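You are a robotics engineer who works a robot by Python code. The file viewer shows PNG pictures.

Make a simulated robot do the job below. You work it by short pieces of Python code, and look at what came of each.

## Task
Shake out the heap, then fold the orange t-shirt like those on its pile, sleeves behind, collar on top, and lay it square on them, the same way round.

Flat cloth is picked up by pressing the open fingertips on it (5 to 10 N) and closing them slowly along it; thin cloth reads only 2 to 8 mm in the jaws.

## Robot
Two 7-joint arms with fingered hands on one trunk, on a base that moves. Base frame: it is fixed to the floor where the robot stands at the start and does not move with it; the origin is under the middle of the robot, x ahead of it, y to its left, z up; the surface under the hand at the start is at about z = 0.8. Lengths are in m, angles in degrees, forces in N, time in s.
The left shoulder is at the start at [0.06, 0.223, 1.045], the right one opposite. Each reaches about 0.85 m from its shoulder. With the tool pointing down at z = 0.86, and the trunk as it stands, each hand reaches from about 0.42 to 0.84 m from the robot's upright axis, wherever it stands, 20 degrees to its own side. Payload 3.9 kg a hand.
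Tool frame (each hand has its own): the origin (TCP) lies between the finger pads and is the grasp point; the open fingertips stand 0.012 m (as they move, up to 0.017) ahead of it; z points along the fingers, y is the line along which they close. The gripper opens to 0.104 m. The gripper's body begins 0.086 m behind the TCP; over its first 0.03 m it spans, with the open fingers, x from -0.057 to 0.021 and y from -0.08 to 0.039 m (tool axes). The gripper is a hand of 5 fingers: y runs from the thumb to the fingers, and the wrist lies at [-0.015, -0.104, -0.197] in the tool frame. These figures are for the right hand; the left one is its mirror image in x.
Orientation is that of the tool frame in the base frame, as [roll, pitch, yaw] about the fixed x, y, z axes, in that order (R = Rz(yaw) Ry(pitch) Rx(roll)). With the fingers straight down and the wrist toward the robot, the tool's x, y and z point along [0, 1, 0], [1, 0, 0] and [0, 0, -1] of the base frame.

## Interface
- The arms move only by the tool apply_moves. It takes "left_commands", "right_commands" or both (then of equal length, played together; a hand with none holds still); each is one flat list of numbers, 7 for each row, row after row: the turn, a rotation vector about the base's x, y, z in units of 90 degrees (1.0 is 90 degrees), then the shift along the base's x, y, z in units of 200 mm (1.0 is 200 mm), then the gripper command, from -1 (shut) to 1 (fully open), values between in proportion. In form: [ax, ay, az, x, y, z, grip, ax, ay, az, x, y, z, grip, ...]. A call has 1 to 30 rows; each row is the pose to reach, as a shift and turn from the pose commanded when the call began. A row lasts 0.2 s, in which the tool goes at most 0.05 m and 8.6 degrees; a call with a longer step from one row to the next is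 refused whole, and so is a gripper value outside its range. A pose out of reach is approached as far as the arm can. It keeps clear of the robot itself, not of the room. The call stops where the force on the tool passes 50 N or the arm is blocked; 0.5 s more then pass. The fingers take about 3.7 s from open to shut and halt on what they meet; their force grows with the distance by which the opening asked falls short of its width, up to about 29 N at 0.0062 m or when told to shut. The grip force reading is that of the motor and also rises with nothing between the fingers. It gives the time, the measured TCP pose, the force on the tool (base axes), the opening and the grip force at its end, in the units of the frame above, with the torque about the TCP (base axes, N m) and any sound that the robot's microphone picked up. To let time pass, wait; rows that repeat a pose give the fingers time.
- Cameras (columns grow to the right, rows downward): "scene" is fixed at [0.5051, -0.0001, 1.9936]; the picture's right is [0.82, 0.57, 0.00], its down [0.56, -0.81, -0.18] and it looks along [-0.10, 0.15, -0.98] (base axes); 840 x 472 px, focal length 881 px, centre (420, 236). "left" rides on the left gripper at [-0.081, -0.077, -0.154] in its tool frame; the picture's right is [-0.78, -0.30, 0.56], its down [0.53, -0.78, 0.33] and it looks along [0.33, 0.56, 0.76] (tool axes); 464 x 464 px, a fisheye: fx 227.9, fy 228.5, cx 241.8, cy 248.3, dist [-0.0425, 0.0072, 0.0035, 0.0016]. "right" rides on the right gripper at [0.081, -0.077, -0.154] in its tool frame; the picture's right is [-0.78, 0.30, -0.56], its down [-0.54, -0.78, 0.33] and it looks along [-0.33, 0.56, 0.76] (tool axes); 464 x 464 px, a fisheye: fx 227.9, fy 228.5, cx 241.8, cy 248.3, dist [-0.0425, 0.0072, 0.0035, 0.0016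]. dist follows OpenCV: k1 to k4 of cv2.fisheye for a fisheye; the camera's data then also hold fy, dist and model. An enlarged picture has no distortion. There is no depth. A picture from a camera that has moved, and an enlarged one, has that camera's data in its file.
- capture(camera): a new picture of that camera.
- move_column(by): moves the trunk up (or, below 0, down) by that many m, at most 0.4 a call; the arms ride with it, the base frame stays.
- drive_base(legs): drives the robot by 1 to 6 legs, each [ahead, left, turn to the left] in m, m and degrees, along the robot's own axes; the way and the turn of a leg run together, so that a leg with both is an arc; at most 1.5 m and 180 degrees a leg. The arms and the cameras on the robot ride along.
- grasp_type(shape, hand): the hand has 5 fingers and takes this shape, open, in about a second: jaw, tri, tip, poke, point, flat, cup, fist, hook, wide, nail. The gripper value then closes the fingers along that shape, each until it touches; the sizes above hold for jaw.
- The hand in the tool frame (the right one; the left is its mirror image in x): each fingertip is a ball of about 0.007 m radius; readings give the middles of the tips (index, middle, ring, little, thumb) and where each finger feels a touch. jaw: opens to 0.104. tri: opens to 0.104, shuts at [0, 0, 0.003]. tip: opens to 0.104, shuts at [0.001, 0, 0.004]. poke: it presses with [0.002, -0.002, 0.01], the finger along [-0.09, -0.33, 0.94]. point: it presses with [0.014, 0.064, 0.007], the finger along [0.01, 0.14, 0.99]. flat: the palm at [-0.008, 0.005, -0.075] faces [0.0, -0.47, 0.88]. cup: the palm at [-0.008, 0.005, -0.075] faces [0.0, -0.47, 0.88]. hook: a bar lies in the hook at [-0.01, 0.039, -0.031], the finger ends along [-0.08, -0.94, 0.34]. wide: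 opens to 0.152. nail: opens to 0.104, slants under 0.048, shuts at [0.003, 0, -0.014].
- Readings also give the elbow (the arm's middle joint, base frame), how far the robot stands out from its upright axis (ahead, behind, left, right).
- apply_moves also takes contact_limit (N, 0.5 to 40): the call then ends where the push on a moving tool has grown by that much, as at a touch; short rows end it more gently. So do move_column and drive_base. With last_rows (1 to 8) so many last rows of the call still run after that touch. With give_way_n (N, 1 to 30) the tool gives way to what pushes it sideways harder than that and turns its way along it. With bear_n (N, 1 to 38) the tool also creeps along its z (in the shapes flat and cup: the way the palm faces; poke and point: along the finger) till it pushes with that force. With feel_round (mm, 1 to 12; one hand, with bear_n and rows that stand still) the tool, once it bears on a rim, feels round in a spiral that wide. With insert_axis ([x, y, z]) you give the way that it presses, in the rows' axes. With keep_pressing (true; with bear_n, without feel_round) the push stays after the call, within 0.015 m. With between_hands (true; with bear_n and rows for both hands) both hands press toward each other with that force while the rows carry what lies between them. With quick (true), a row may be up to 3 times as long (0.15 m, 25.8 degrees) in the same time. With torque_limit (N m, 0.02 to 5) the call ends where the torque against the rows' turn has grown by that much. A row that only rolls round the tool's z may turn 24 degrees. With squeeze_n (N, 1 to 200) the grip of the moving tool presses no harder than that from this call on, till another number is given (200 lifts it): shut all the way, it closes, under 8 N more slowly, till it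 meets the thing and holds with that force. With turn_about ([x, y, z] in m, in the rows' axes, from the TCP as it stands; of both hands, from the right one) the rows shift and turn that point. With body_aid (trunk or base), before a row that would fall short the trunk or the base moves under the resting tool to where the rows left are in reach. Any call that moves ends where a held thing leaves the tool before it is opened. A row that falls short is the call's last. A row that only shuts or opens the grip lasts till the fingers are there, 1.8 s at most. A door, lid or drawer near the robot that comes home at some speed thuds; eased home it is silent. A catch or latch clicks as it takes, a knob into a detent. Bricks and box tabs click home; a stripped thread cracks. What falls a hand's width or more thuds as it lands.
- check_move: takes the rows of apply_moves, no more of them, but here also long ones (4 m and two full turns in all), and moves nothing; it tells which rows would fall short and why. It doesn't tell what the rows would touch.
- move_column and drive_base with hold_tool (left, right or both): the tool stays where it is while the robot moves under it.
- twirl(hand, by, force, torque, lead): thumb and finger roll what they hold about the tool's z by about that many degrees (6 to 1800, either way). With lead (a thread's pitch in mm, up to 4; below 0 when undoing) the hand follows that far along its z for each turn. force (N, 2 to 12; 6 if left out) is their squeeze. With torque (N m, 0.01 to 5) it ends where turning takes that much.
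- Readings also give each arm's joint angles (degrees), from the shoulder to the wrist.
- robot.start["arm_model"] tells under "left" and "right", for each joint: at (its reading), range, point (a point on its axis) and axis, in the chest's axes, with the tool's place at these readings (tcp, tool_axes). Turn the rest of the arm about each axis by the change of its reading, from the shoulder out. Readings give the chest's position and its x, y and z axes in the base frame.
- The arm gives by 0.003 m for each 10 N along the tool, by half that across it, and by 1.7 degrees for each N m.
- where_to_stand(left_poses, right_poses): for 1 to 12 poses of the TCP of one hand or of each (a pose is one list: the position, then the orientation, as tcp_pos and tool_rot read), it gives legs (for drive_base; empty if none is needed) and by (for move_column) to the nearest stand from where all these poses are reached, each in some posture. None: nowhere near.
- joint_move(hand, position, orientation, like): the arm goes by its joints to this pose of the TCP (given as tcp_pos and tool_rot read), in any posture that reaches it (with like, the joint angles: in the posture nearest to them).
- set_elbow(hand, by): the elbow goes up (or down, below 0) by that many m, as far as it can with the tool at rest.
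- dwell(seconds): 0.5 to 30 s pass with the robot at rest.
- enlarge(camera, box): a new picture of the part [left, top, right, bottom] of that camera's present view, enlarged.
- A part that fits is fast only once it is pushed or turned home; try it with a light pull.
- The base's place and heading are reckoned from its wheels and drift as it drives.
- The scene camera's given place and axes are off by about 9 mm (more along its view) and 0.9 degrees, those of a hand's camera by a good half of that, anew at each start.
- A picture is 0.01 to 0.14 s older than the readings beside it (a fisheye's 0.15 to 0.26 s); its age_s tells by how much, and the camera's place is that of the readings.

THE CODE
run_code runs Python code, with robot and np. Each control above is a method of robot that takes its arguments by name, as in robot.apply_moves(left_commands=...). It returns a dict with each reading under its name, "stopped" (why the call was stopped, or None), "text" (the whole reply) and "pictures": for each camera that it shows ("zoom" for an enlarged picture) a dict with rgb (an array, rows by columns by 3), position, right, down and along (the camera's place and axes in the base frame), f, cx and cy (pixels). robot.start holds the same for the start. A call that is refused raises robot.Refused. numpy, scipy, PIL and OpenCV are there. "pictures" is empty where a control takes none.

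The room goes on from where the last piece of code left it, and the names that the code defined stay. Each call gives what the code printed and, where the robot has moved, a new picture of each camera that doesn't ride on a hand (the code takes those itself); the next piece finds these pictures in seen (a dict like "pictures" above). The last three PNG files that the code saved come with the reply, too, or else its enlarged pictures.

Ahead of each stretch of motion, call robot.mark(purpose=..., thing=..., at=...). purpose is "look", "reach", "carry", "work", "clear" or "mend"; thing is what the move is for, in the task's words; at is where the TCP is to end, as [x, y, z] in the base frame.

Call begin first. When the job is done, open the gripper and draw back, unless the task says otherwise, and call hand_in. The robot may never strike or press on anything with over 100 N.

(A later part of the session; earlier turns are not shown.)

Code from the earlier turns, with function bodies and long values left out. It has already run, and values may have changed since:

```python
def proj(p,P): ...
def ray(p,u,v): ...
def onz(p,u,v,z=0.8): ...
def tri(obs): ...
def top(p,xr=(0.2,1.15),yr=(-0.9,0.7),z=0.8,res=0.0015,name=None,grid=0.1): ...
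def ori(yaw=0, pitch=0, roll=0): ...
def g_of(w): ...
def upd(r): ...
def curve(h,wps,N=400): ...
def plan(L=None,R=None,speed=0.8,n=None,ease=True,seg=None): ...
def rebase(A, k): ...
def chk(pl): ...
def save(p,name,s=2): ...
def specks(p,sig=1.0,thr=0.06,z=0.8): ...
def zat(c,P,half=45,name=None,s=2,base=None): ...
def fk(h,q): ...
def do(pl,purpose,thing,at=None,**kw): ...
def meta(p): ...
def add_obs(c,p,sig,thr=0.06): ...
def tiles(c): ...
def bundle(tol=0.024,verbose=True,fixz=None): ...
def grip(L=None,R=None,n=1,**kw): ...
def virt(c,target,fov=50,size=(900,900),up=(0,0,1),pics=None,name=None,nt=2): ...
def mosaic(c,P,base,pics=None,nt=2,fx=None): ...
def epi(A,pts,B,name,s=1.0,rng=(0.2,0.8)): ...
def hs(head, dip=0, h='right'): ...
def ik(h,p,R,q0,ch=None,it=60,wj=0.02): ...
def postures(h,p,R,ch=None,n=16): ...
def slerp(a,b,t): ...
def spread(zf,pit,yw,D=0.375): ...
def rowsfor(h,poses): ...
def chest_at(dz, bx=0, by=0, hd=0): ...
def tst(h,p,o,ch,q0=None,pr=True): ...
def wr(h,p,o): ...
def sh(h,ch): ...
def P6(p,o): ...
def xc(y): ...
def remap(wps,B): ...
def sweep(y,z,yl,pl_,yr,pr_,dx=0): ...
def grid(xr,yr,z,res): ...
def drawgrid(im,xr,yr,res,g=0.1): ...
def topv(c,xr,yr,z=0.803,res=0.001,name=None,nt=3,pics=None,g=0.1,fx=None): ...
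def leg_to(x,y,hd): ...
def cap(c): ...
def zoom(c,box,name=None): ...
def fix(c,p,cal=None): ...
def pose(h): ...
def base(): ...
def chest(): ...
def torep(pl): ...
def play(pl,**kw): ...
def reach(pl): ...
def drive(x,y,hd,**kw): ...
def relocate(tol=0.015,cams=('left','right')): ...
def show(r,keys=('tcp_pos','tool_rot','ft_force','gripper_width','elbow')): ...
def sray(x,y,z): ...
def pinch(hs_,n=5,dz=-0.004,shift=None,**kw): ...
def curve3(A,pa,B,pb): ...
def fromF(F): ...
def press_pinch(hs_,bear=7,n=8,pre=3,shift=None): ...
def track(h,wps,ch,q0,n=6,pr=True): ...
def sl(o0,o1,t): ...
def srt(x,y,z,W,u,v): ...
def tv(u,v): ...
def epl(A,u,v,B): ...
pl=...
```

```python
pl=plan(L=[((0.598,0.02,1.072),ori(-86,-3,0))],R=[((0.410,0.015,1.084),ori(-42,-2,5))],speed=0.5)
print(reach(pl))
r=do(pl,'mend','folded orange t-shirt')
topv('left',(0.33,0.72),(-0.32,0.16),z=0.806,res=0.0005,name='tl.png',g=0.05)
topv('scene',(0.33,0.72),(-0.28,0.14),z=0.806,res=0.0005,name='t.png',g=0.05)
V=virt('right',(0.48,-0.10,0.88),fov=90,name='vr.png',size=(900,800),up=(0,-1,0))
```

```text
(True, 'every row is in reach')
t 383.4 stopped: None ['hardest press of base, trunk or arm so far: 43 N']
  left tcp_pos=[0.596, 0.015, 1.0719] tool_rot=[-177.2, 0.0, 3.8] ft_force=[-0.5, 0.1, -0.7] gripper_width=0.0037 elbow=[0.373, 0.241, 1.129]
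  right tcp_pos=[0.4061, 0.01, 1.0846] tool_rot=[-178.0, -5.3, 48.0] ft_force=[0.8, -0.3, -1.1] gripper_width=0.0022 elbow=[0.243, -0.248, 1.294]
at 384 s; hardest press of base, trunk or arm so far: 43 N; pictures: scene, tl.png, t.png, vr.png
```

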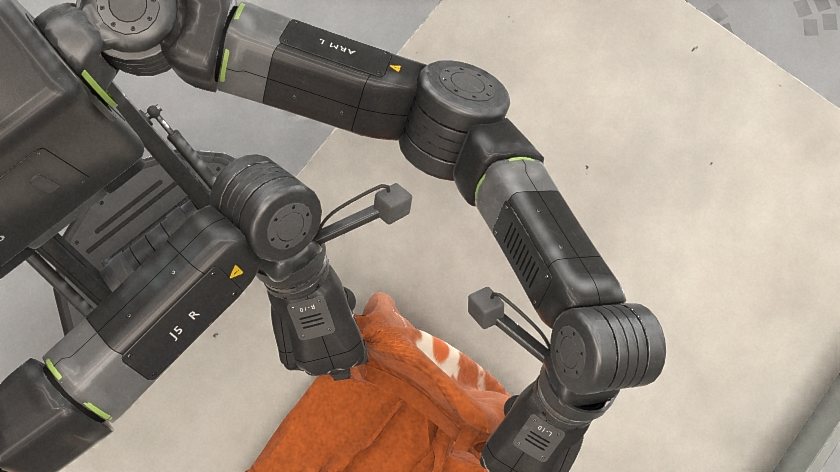

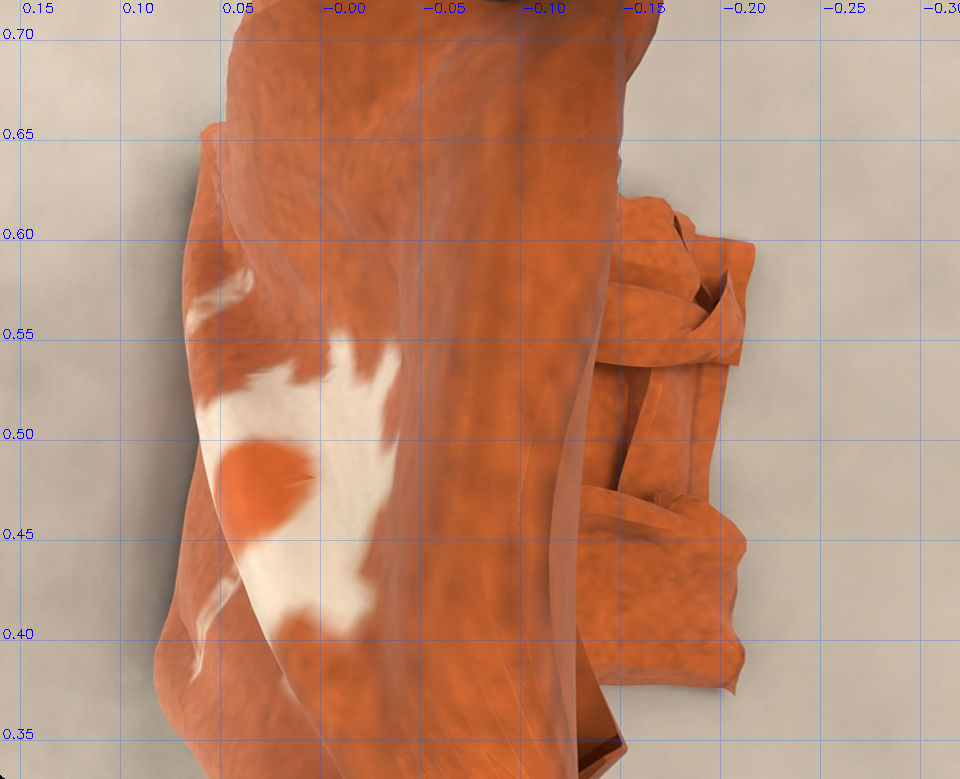

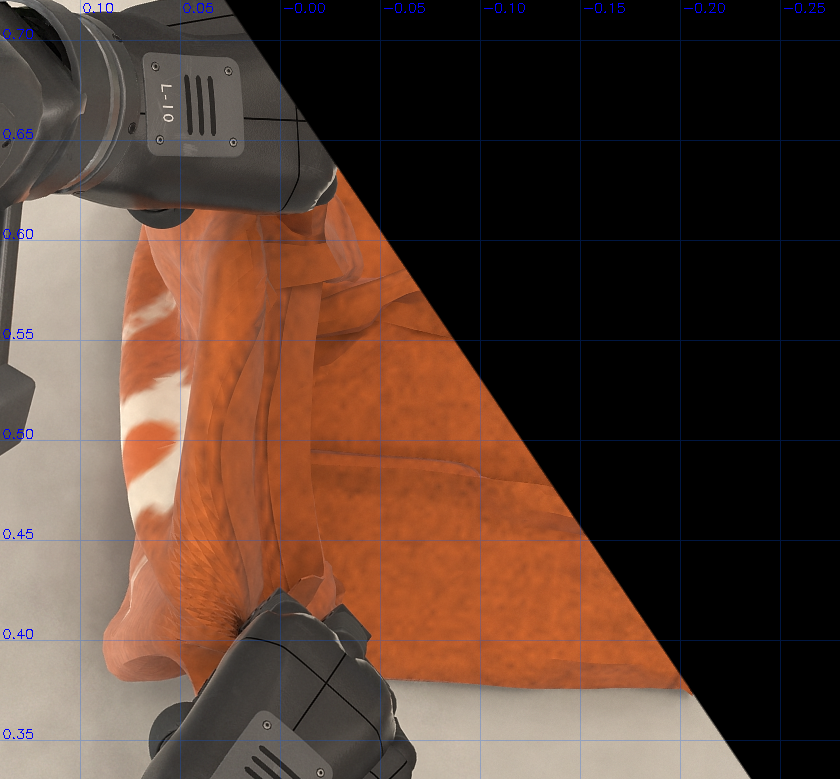

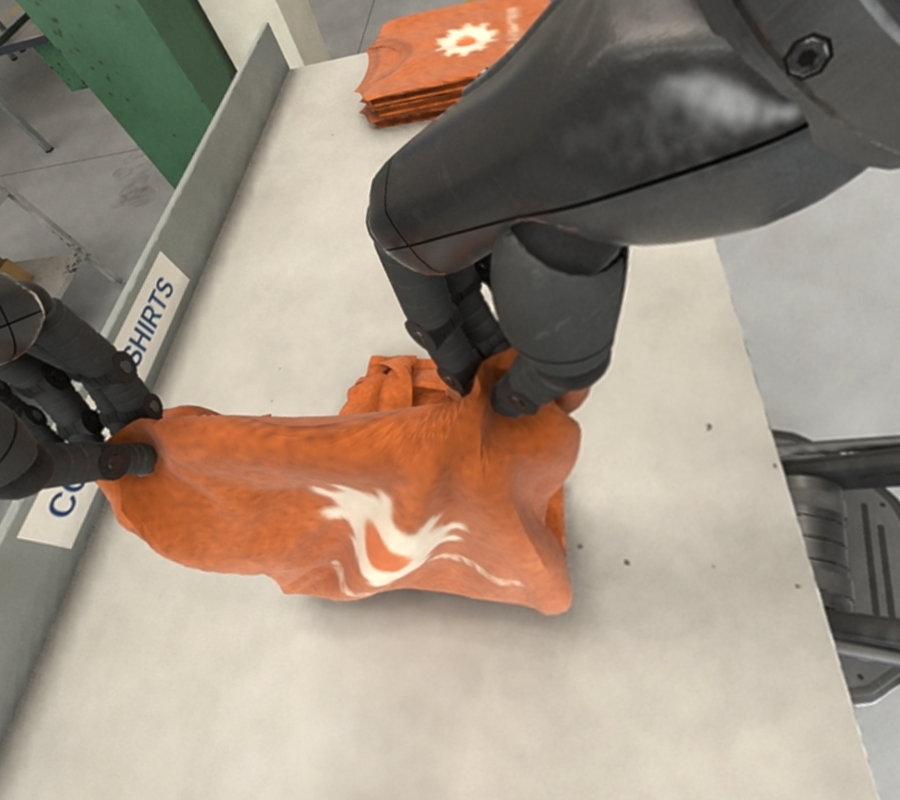

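```python
pl=plan(L=[((0.598,0.028,1.015),ori(-88,-3,0))],R=[((0.410,0.022,1.027),ori(-52,-2,5))],speed=0.4)
print(reach(pl))
r=do(pl,'mend','folded orange t-shirt')
topv('left',(0.33,0.72),(-0.32,0.16),z=0.812,res=0.0005,name='tl.png',g=0.05)
topv('scene',(0.33,0.72),(-0.28,0.16),z=0.812,res=0.0005,name='t.png',g=0.05)
```

```text
(True, 'every row is in reach')
t 386.6 stopped: None ['hardest press of base, trunk or arm so far: 43 N']
  left tcp_pos=[0.5949, 0.0229, 1.0144] tool_rot=[-177.1, 0.0, 2.5] ft_force=[-0.4, 0.1, 0.1] gripper_width=0.0037 elbow=[0.362, 0.254, 1.098]
  right tcp_pos=[0.408, 0.0165, 1.0268] tool_rot=[-177.8, -4.8, 38.3] ft_force=[0.2, -0.2, -0.5] gripper_width=0.0022 elbow=[0.257, -0.226, 1.237]
at 387 s; hardest press of base, trunk or arm so far: 43 N; pictures: scene, tl.png, t.png
```

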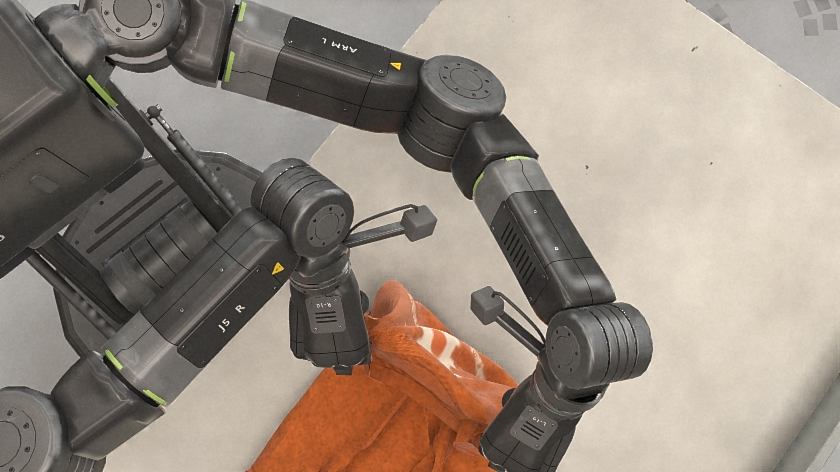

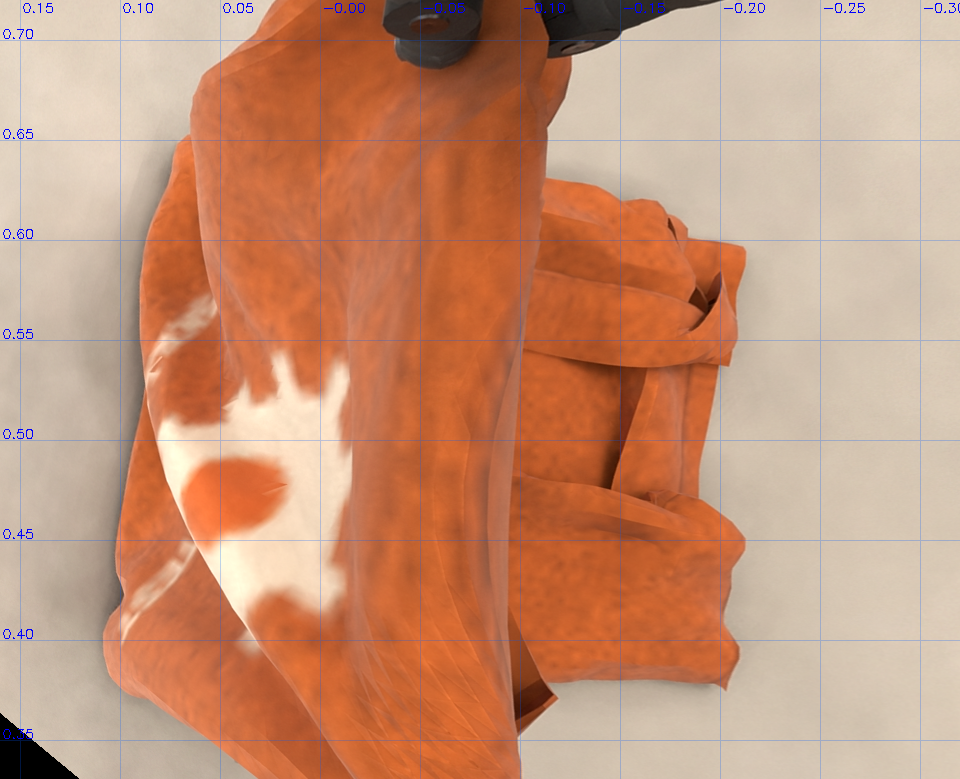

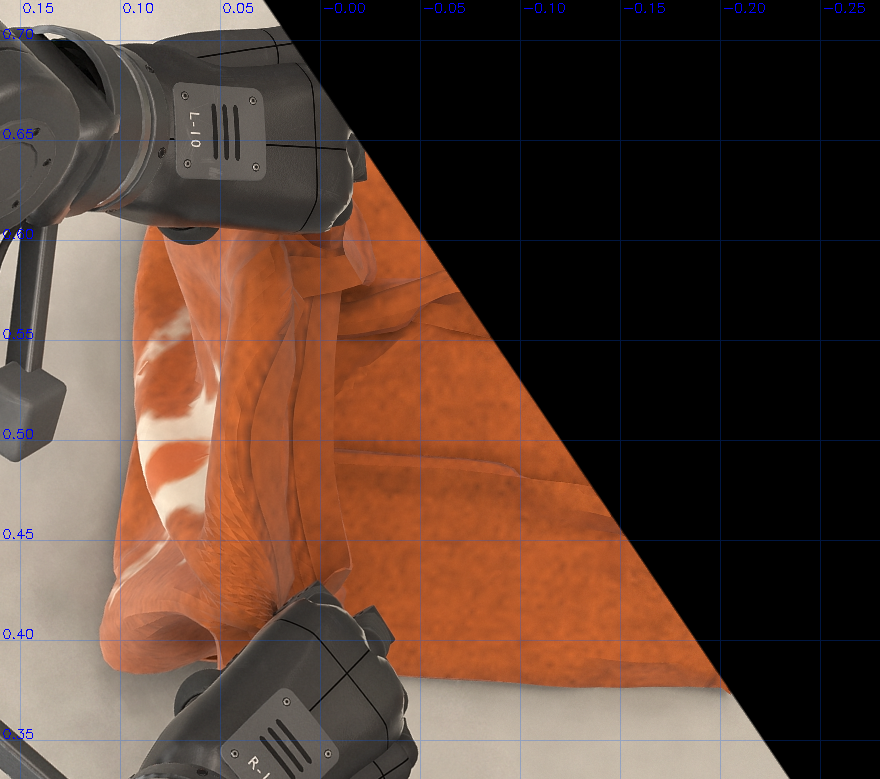

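```python
pl=plan(L=[((0.596,-0.06,0.940),ori(-92,15,0)),((0.592,-0.122,0.882),ori(-94,28,0))],R=[((0.406,-0.062,0.950),ori(-64,12,5)),((0.403,-0.122,0.888),ori(-70,22,5))],speed=0.5)
ok,t=reach(pl); print(ok,t)
if ok:
    r=do(pl,'mend','folded orange t-shirt')
    topv('scene',(0.33,0.72),(-0.28,0.16),z=0.812,res=0.0005,name='t.png',g=0.05)
    V=virt('left',(0.52,-0.15,0.85),fov=90,name='vl.png',size=(900,800))
    V=virt('right',(0.47,-0.15,0.85),fov=90,name='vr.png',size=(900,800))
```

```text
True every row is in reach
t 389.5 stopped: None ['hardest press of base, trunk or arm so far: 43 N']
  left tcp_pos=[0.5897, -0.127, 0.8821] tool_rot=[152.4, -0.2, -3.9] ft_force=[-0.1, -0.1, 0.0] gripper_width=0.0034 elbow=[0.338, 0.178, 0.996]
  right tcp_pos=[0.4006, -0.1279, 0.8877] tool_rot=[157.6, -5.2, 19.9] ft_force=[0.1, 0.1, -0.4] gripper_width=0.0022 elbow=[0.266, -0.242, 1.17]
at 391 s; hardest press of base, trunk or arm so far: 43 N; pictures: scene, t.png, vl.png, vr.png
```

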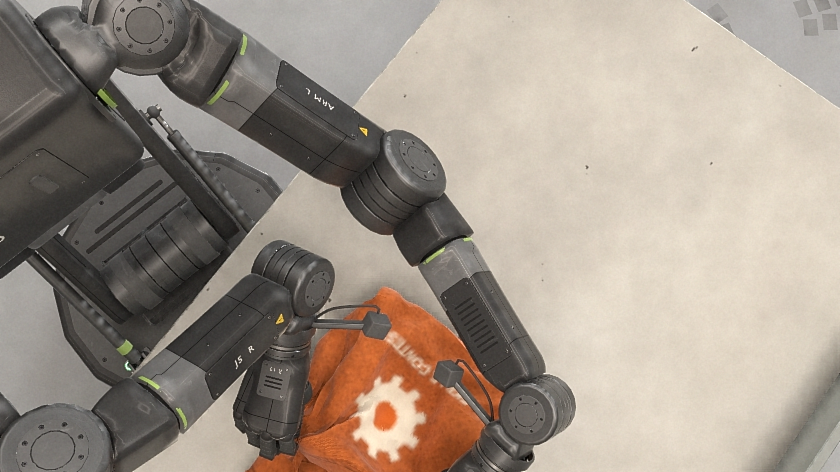

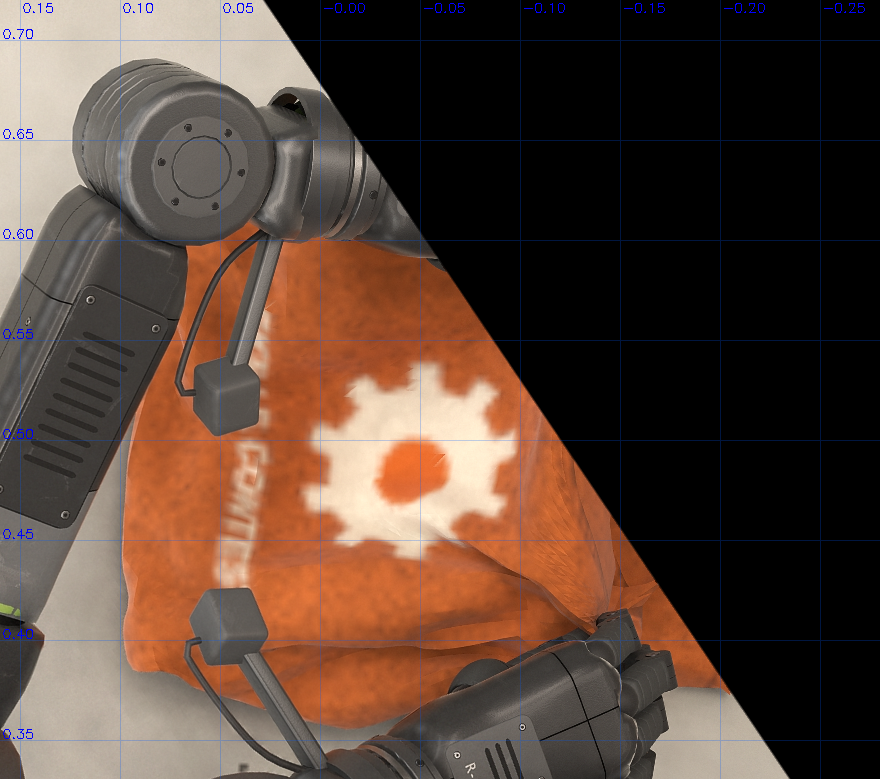

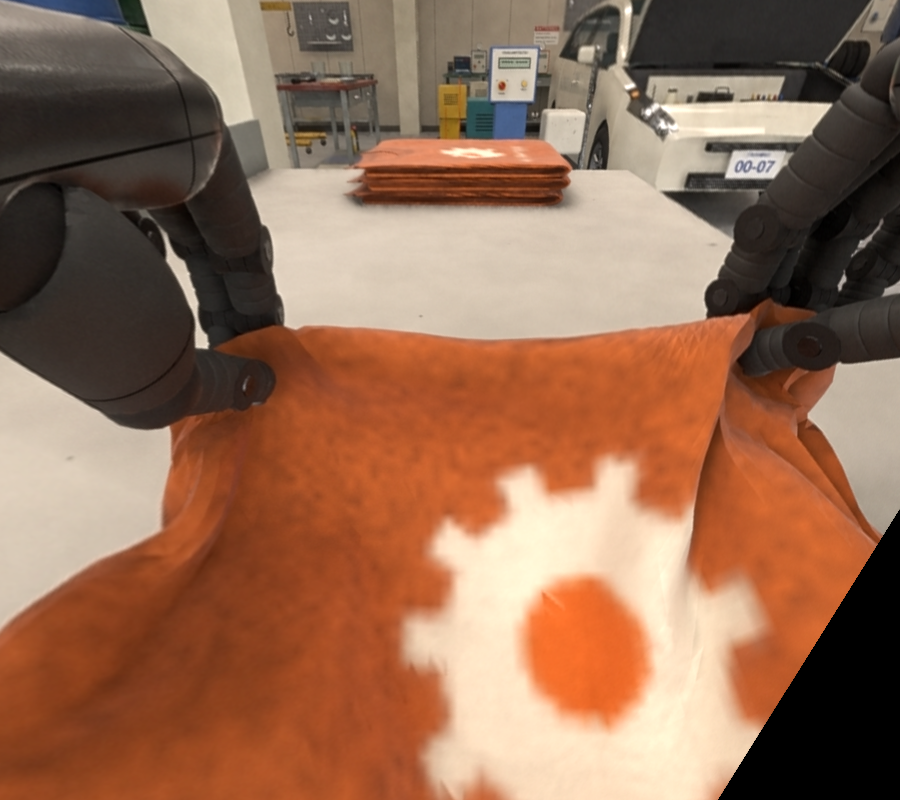

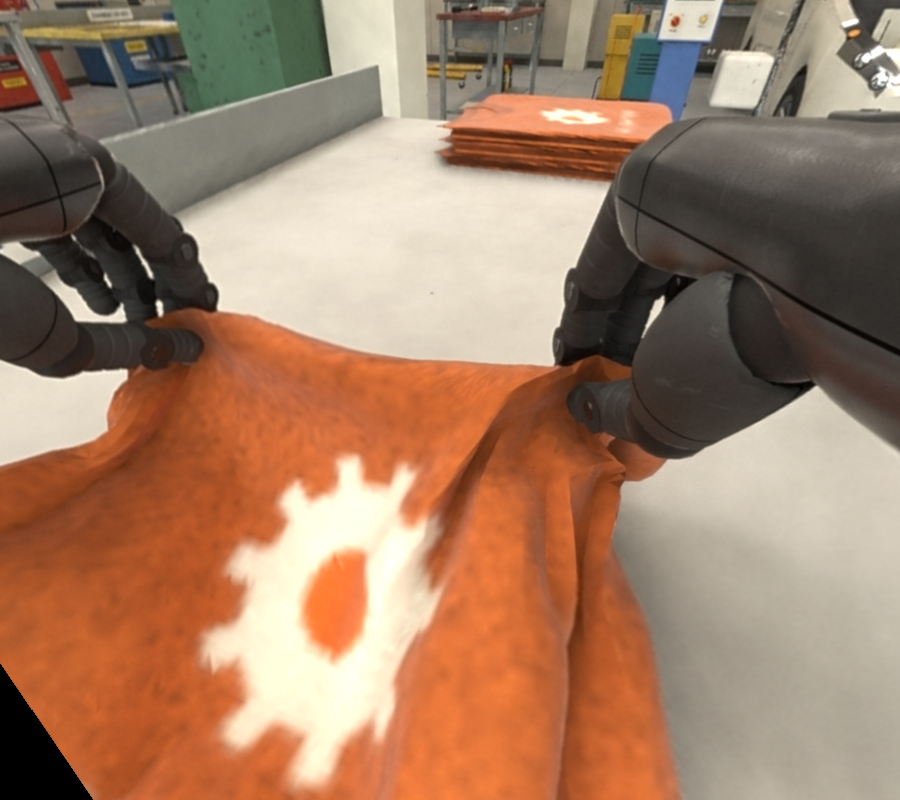

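```python
pl=plan(L=[((0.595,-0.143,0.858),ori(-94,26,0)),((0.596,-0.156,0.838),ori(-94,15,0))],R=[((0.408,-0.146,0.862),ori(-76,22,5)),((0.410,-0.158,0.836),ori(-76,14,5))],speed=0.35)
ok,t=reach(pl); print(ok,t)
if ok:
    r=do(pl,'mend','folded orange t-shirt')
    topv('scene',(0.33,0.72),(-0.28,0.16),z=0.812,res=0.0005,name='t.png',g=0.05)
    topv('left',(0.33,0.72),(-0.32,0.12),z=0.818,res=0.0005,name='tl.png',g=0.05)
    V=virt('right',(0.45,-0.17,0.82),fov=90,name='vr.png',size=(900,800))
```

```text
True every row is in reach
t 393.6 stopped: None ['hardest press of base, trunk or arm so far: 43 N']
  left tcp_pos=[0.5934, -0.1612, 0.8382] tool_rot=[164.9, 0.1, -4.1] ft_force=[-0.4, 0.3, 0.8] gripper_width=0.0034 elbow=[0.351, 0.133, 1.014]
  right tcp_pos=[0.4078, -0.1631, 0.8369] tool_rot=[166.2, -5.0, 14.5] ft_force=[0.2, -0.1, 1.1] gripper_width=0.0022 elbow=[0.265, -0.298, 1.118]
at 396 s; hardest press of base, trunk or arm so far: 43 N; pictures: scene, t.png, tl.png, vr.png
```

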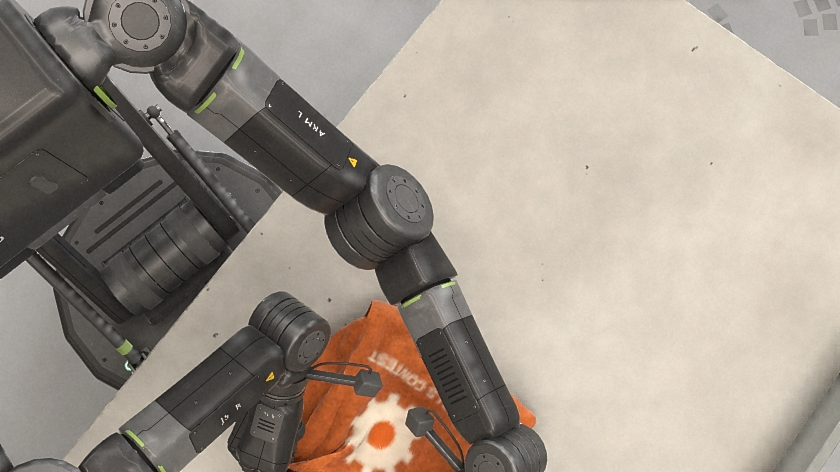

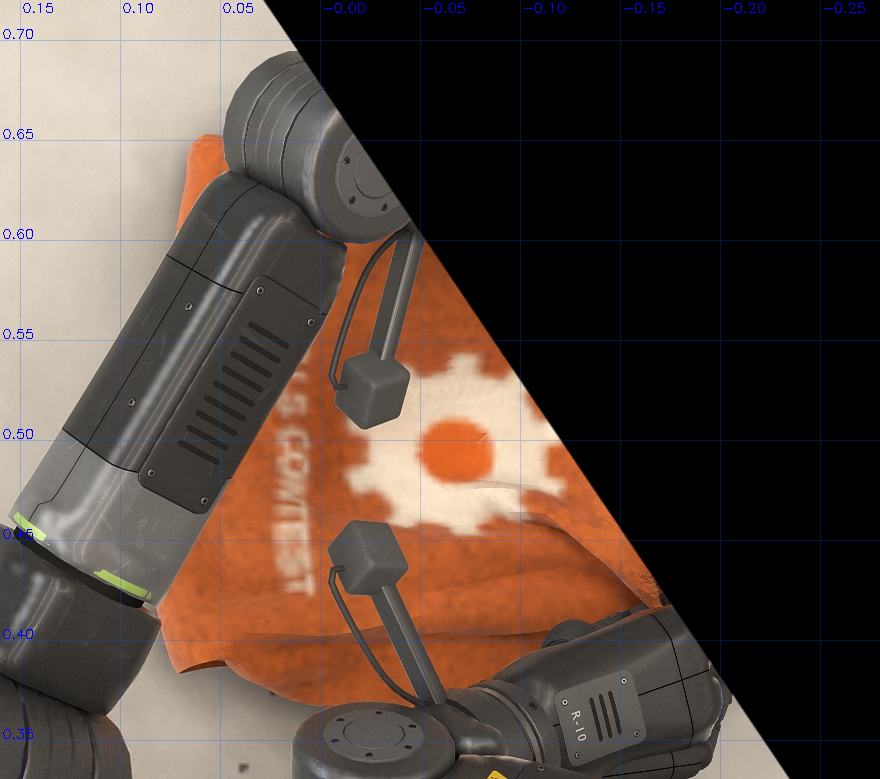

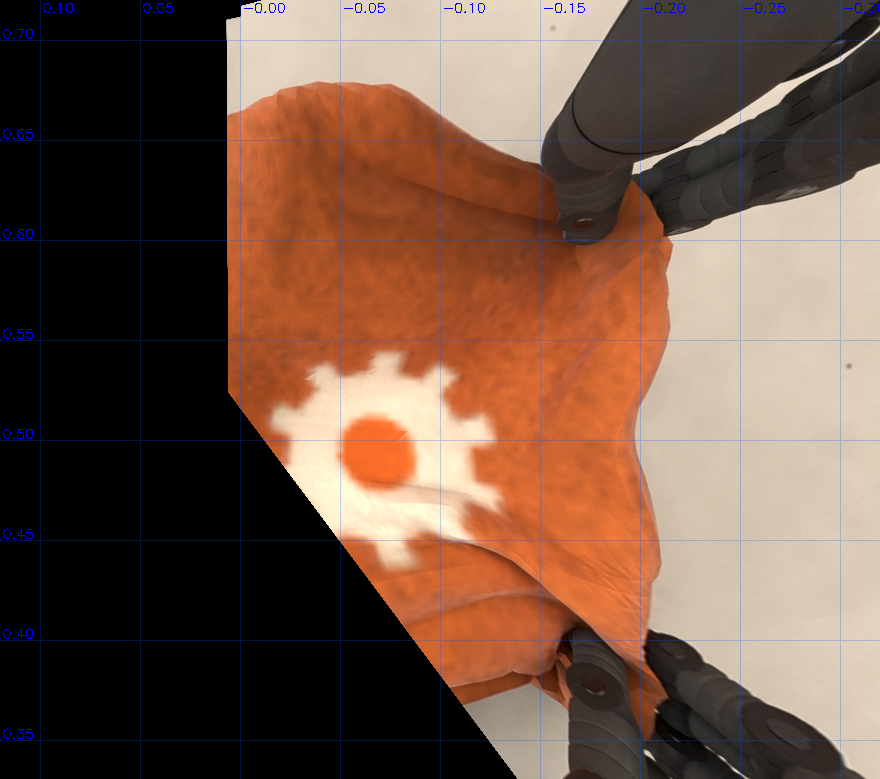

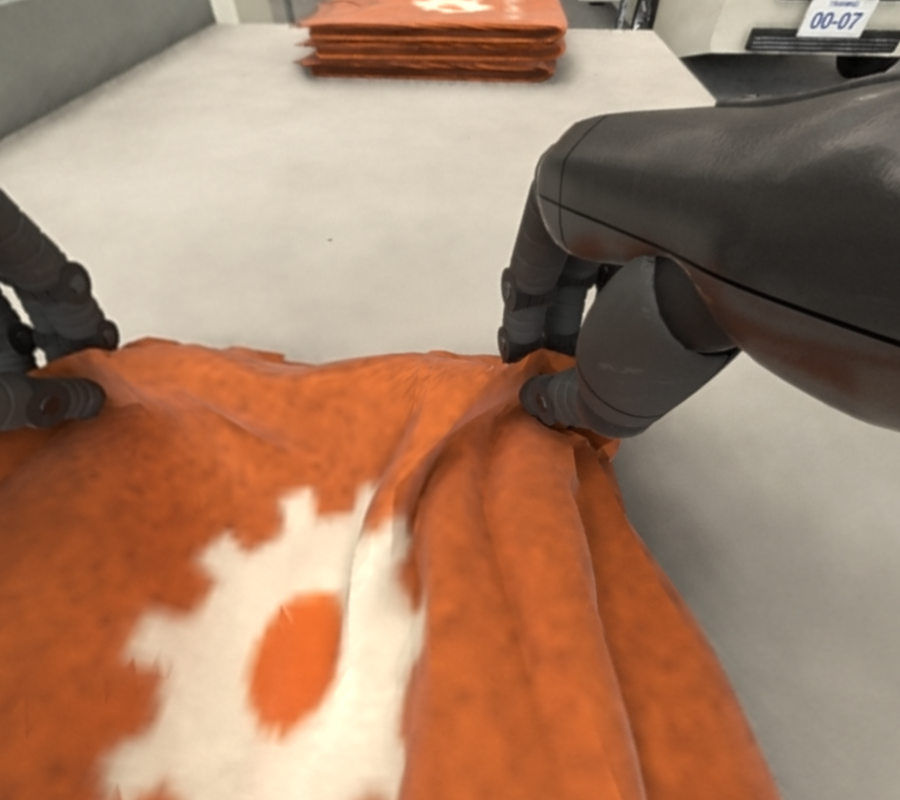

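```python
pl=plan(L=[((0.596,-0.152,0.892),ori(-92,0,0))],R=[((0.410,-0.154,0.894),ori(-72,0,5))],speed=0.35)
ok,t=reach(pl); print(ok,t)
if ok:
    r=do(pl,'mend','collar of the orange t-shirt')
    topv('scene',(0.33,0.72),(-0.28,0.16),z=0.812,res=0.0005,name='t.png',g=0.05)
    V=virt('left',(0.52,-0.15,0.85),fov=95,name='vl.png',size=(900,800),up=(0,-1,0))
    V=virt('right',(0.47,-0.15,0.85),fov=95,name='vr.png',size=(900,800),up=(0,-1,0))
```

```text
True every row is in reach
t 398.9 stopped: None ['hardest press of base, trunk or arm so far: 43 N']
  left tcp_pos=[0.5939, -0.1566, 0.892] tool_rot=[-179.9, 0.1, -2.1] ft_force=[-0.1, -0.2, -0.1] gripper_width=0.0034 elbow=[0.37, 0.128, 1.056]
  right tcp_pos=[0.4073, -0.1587, 0.8937] tool_rot=[-180.0, -5.0, 17.8] ft_force=[0.5, -0.1, -0.3] gripper_width=0.0022 elbow=[0.261, -0.356, 1.144]
at 399 s; hardest press of base, trunk or arm so far: 43 N; pictures: scene, t.png, vl.png, vr.png
```

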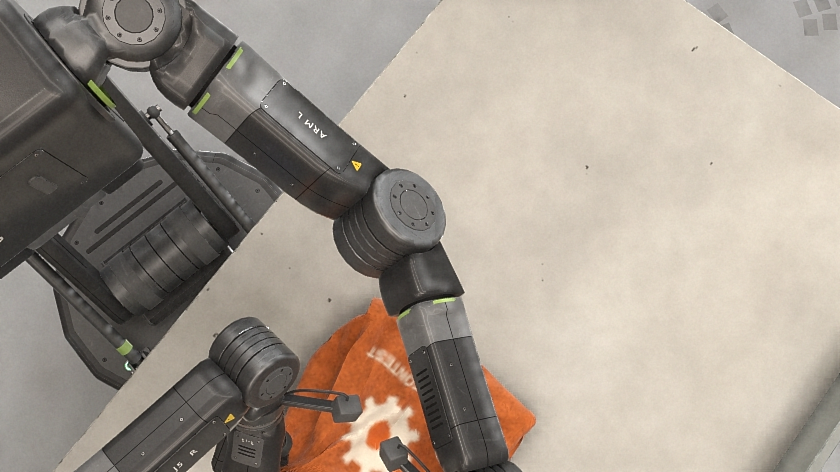

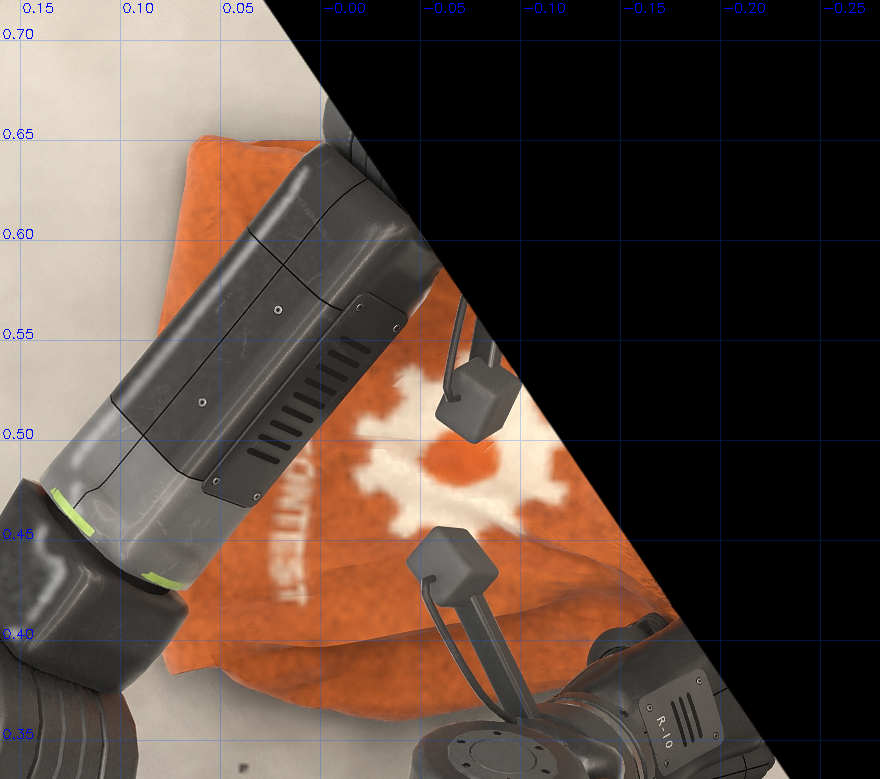

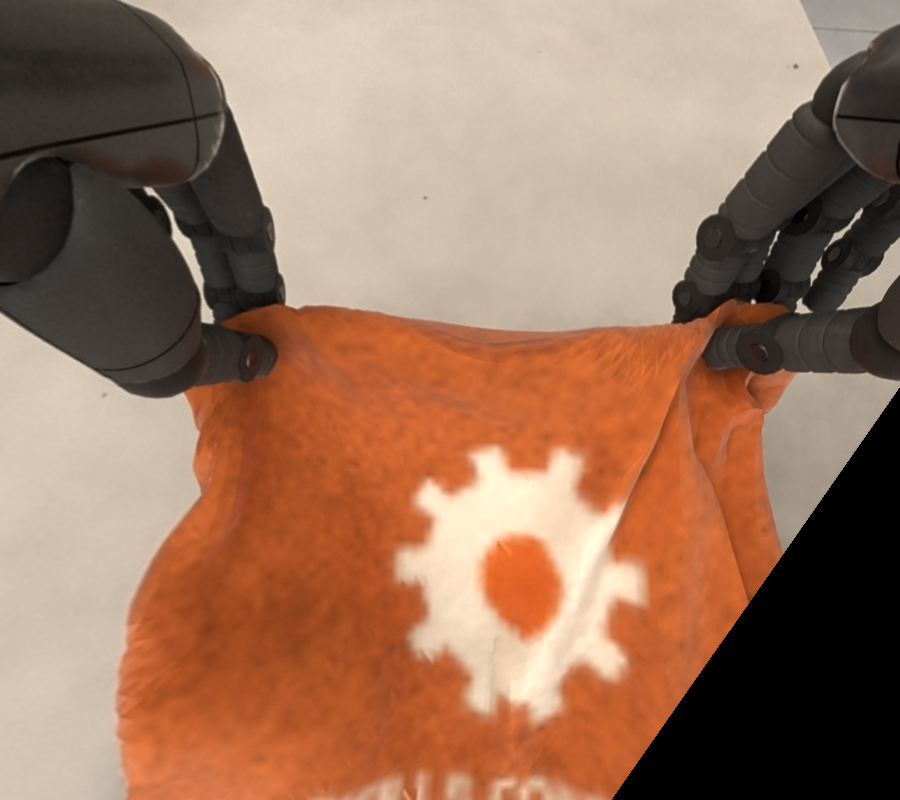

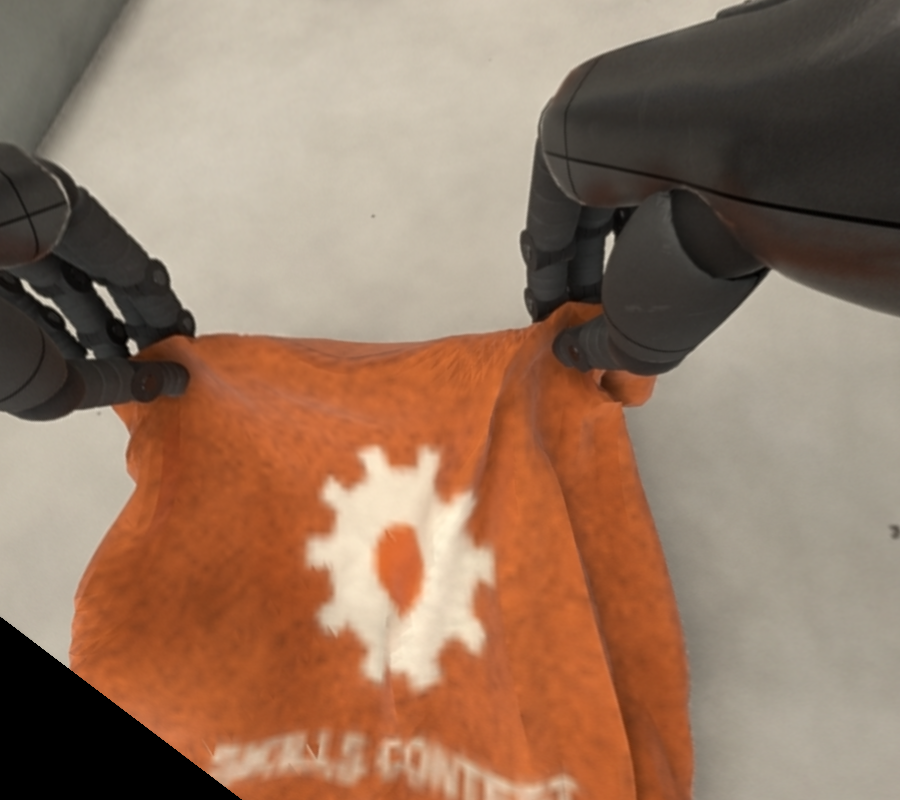

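```python
pl=plan(L=[((0.596,-0.140,0.945),ori(-92,12,0))],R=[((0.408,-0.140,0.948),ori(-72,10,5))],speed=0.4)
ok,t=reach(pl); print(ok,t)
r=do(pl,'mend','folded orange t-shirt')
robot.mark(purpose='mend',thing='folded orange t-shirt',at=[0.596,-0.235,0.945])
b,hd=base()
r=drive(b[0]-0.003,b[1]-0.095,hd)
relocate()
print(pose('left')[0],pose('right')[0],base())
topv('scene',(0.33,0.72),(-0.28,0.16),z=0.812,res=0.0005,name='t.png',g=0.05)
V=virt('left',(0.52,-0.2,0.85),fov=100,name='vl.png',size=(900,800),up=(0,-1,0))
```

```text
True every row is in reach
t 400.6 stopped: None ['hardest press of base, trunk or arm so far: 43 N']
  left tcp_pos=[0.5936, -0.1452, 0.9456] tool_rot=[167.8, -0.2, -1.8] ft_force=[-0.4, 0.0, -0.4] gripper_width=0.0034 elbow=[0.367, 0.164, 1.047]
  right tcp_pos=[0.4056, -0.1463, 0.9476] tool_rot=[170.0, -4.9, 18.0] ft_force=[0.4, -0.2, -0.8] gripper_width=0.0022 elbow=[0.268, -0.312, 1.199]
t 402.3 stopped: None ['hardest press of base, trunk or arm so far: 43 N']
  left tcp_pos=[0.5905, -0.24, 0.9454] tool_rot=[167.8, -0.2, -1.8] ft_force=[-0.5, 0.1, -0.2] gripper_width=0.0034 elbow=[0.364, 0.069, 1.047]
  right tcp_pos=[0.4028, -0.241, 0.9479] tool_rot=[169.8, -4.8, 18.1] ft_force=[0.2, -0.1, -0.5] gripper_width=0.0022 elbow=[0.265, -0.406, 1.199]
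[-0.0197, -0.1651, -15.7]
matched 9 of 9 spread [0.01 0.57] shift mm [ 0.  -0.3] deg 0.16 rms mm 0.64
[ 0.59249996 -0.23563097  0.9454    ] [ 0.404801   -0.23681103  0.9479    ] (array([-0.01777162, -0.16131638,  0.        ]), np.float64(-15.64503527006274))
at 403 s; hardest press of base, trunk or arm so far: 43 N; pictures: scene, t.png, vl.png
```

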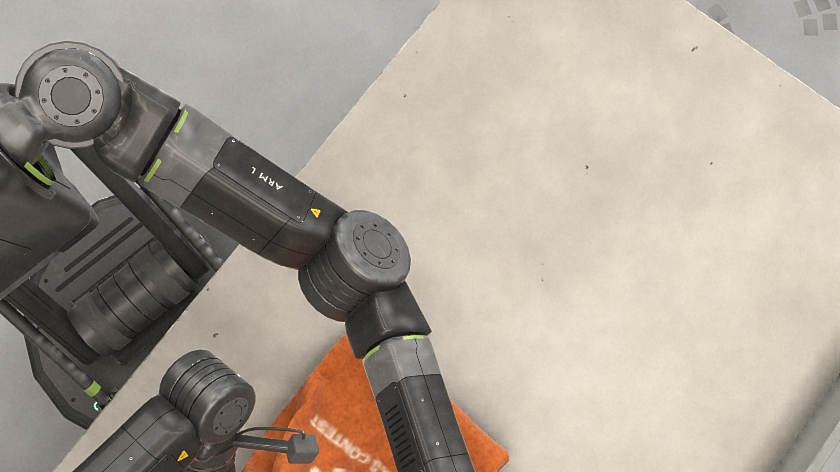

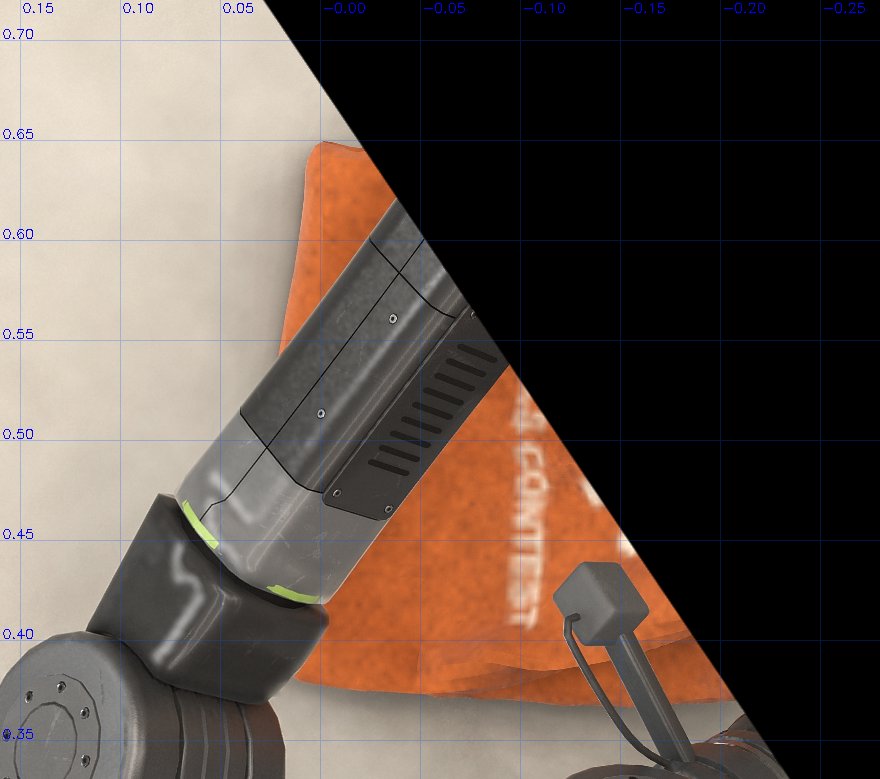

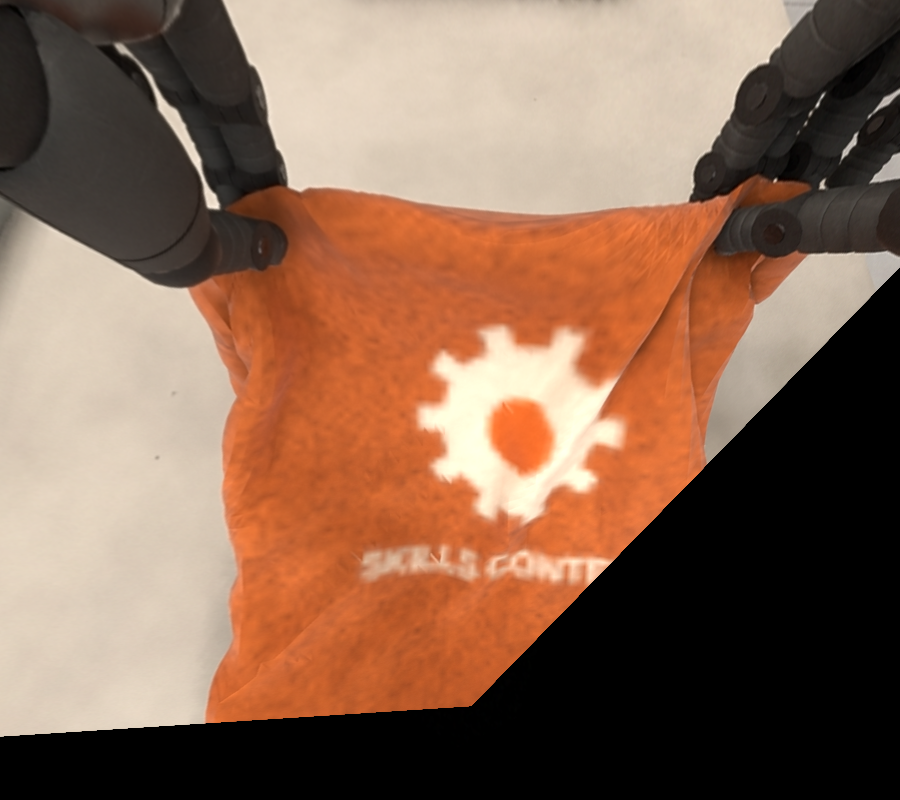

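```python
pl=plan(L=[((0.595,-0.266,0.895),ori(-93,24,0)),((0.596,-0.256,0.855),ori(-93,26,0)),((0.597,-0.243,0.834),ori(-93,20,0))],
        R=[((0.406,-0.266,0.895),ori(-73,22,5)),((0.405,-0.256,0.855),ori(-74,24,5)),((0.404,-0.243,0.834),ori(-75,18,5))],speed=0.4)
ok,t=reach(pl); print(ok,t)
r=do(pl,'mend','shoulders of the orange t-shirt')
pl=plan(L=[((0.597,-0.264,0.830),ori(-93,10,0),g_of(0.045))],R=[((0.404,-0.264,0.830),ori(-75,9,5),g_of(0.045))],n=8)
ok,t=reach(pl); print(ok,t)
r=play(pl)
pl=plan(L=[((0.597,-0.272,0.885),ori(-93,6,0),g_of(0.04))],R=[((0.402,-0.272,0.885),ori(-72,5,5),g_of(0.04))],speed=0.5)
ok,t=reach(pl); print(ok,t)
r=do(pl,'mend','shoulders of the orange t-shirt')
topv('left',(0.33,0.70),(-0.40,-0.10),z=0.81,res=0.0004,name='tl.png',g=0.05)
topv('right',(0.33,0.70),(-0.40,-0.10),z=0.81,res=0.0004,name='tr.png',g=0.05)
```

```text
True every row is in reach
t 405.4 stopped: None ['hardest press of base, trunk or arm so far: 43 N']
  left tcp_pos=[0.595, -0.2479, 0.834] tool_rot=[160.2, 0.2, -2.9] ft_force=[-0.2, -0.2, 0.1] gripper_width=0.0034 elbow=[0.343, 0.045, 1.004]
  right tcp_pos=[0.4018, -0.2474, 0.8341] tool_rot=[162.1, -5.0, 14.9] ft_force=[0.7, -0.6, 0.3] gripper_width=0.0022 elbow=[0.261, -0.368, 1.115]
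True every row is in reach
t 407.4 stopped: None ['hardest press of base, trunk or arm so far: 43 N']
  left tcp_pos=[0.5951, -0.2684, 0.8303] tool_rot=[169.9, -0.3, -3.4] ft_force=[-0.2, 0.2, 0.0] gripper_width=0.0422 elbow=[0.353, 0.018, 1.023]
  right tcp_pos=[0.4017, -0.2683, 0.8297] tool_rot=[170.9, -5.1, 14.9] ft_force=[0.3, -0.5, 0.0] gripper_width=0.048 elbow=[0.252, -0.428, 1.085]
True every row is in reach
t 408.7 stopped: None ['hardest press of base, trunk or arm so far: 43 N']
  left tcp_pos=[0.5945, -0.2765, 0.8844] tool_rot=[174.0, 0.2, -3.0] ft_force=[-0.3, 0.0, 0.0] gripper_width=0.04 elbow=[0.364, 0.017, 1.047]
  right tcp_pos=[0.4, -0.2761, 0.8848] tool_rot=[174.9, -5.2, 18.0] ft_force=[0.3, -0.5, -0.7] gripper_width=0.0391 elbow=[0.257, -0.458, 1.135]
at 409 s; hardest press of base, trunk or arm so far: 43 N; pictures: scene, tl.png, tr.png
```

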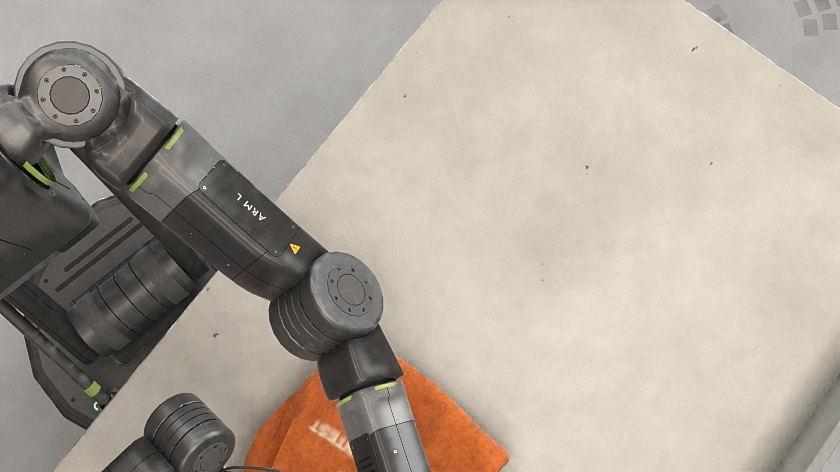

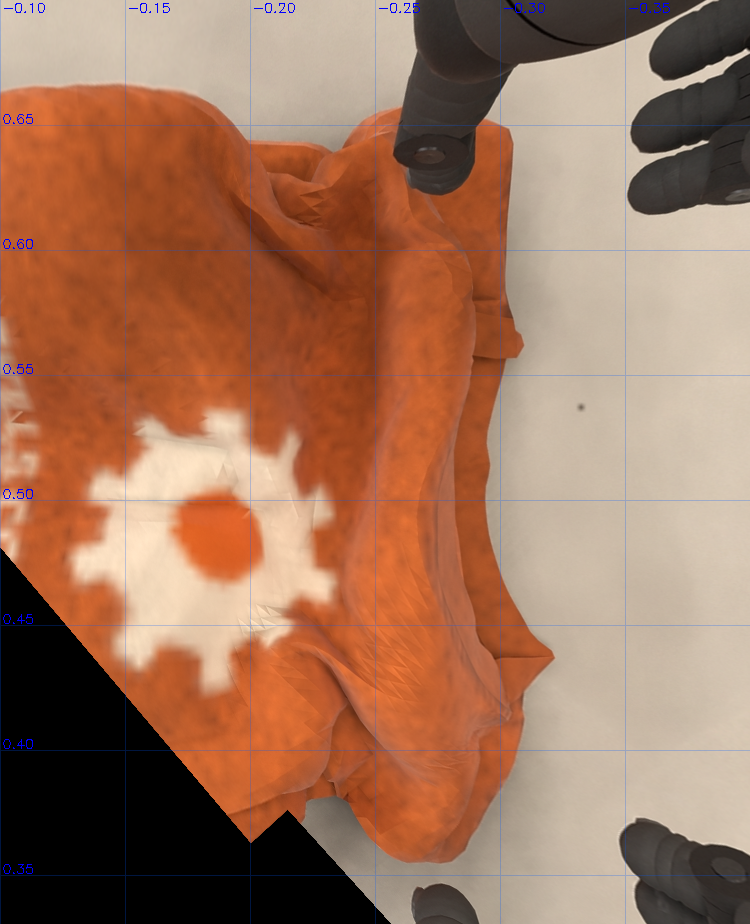

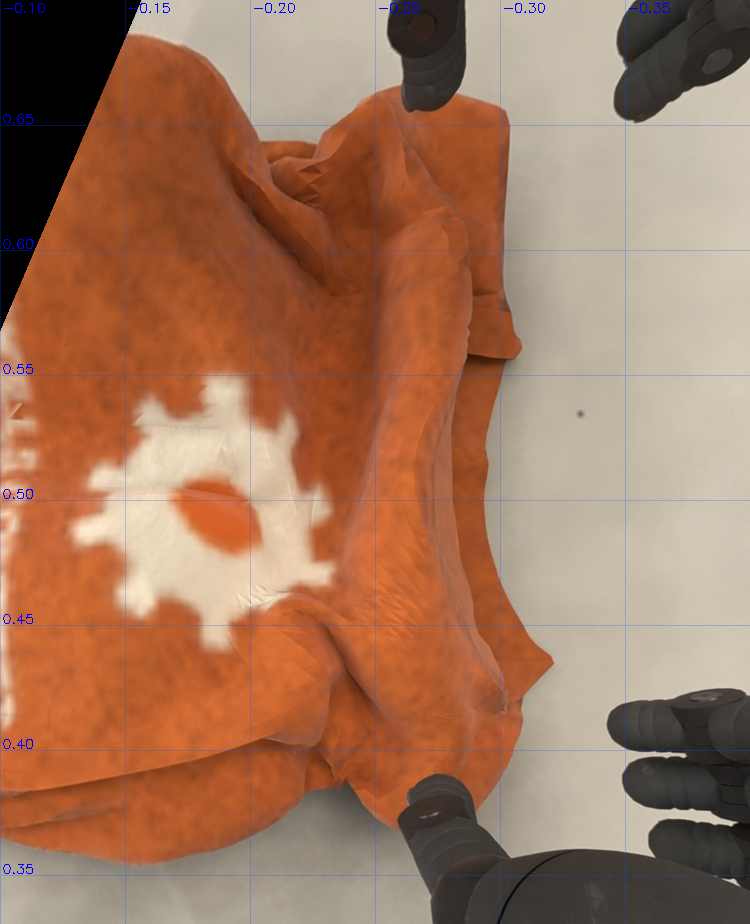

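```python
g30=g_of(0.03)
oL=ori(-80,3,0); oR=ori(84,4,0)
pl=plan(L=[((0.615,-0.288,0.885),ori(-84,4,0),g30),((0.622,-0.290,0.862),oL,g30)],
        R=[((0.375,-0.31,0.90),ori(10,4,2),g30),((0.405,-0.302,0.862),oR,g30)],speed=1.0)
print(reach(pl),len(pl['left']))
pl2=plan(L=[((0.622,-0.284,0.808),oL,g30)]); print(reach(pl2))
```

```text
(True, 'every row is in reach') 21
(True, 'every row is in reach')
at 409 s; hardest press of base, trunk or arm so far: 43 N; pictures: scene
```

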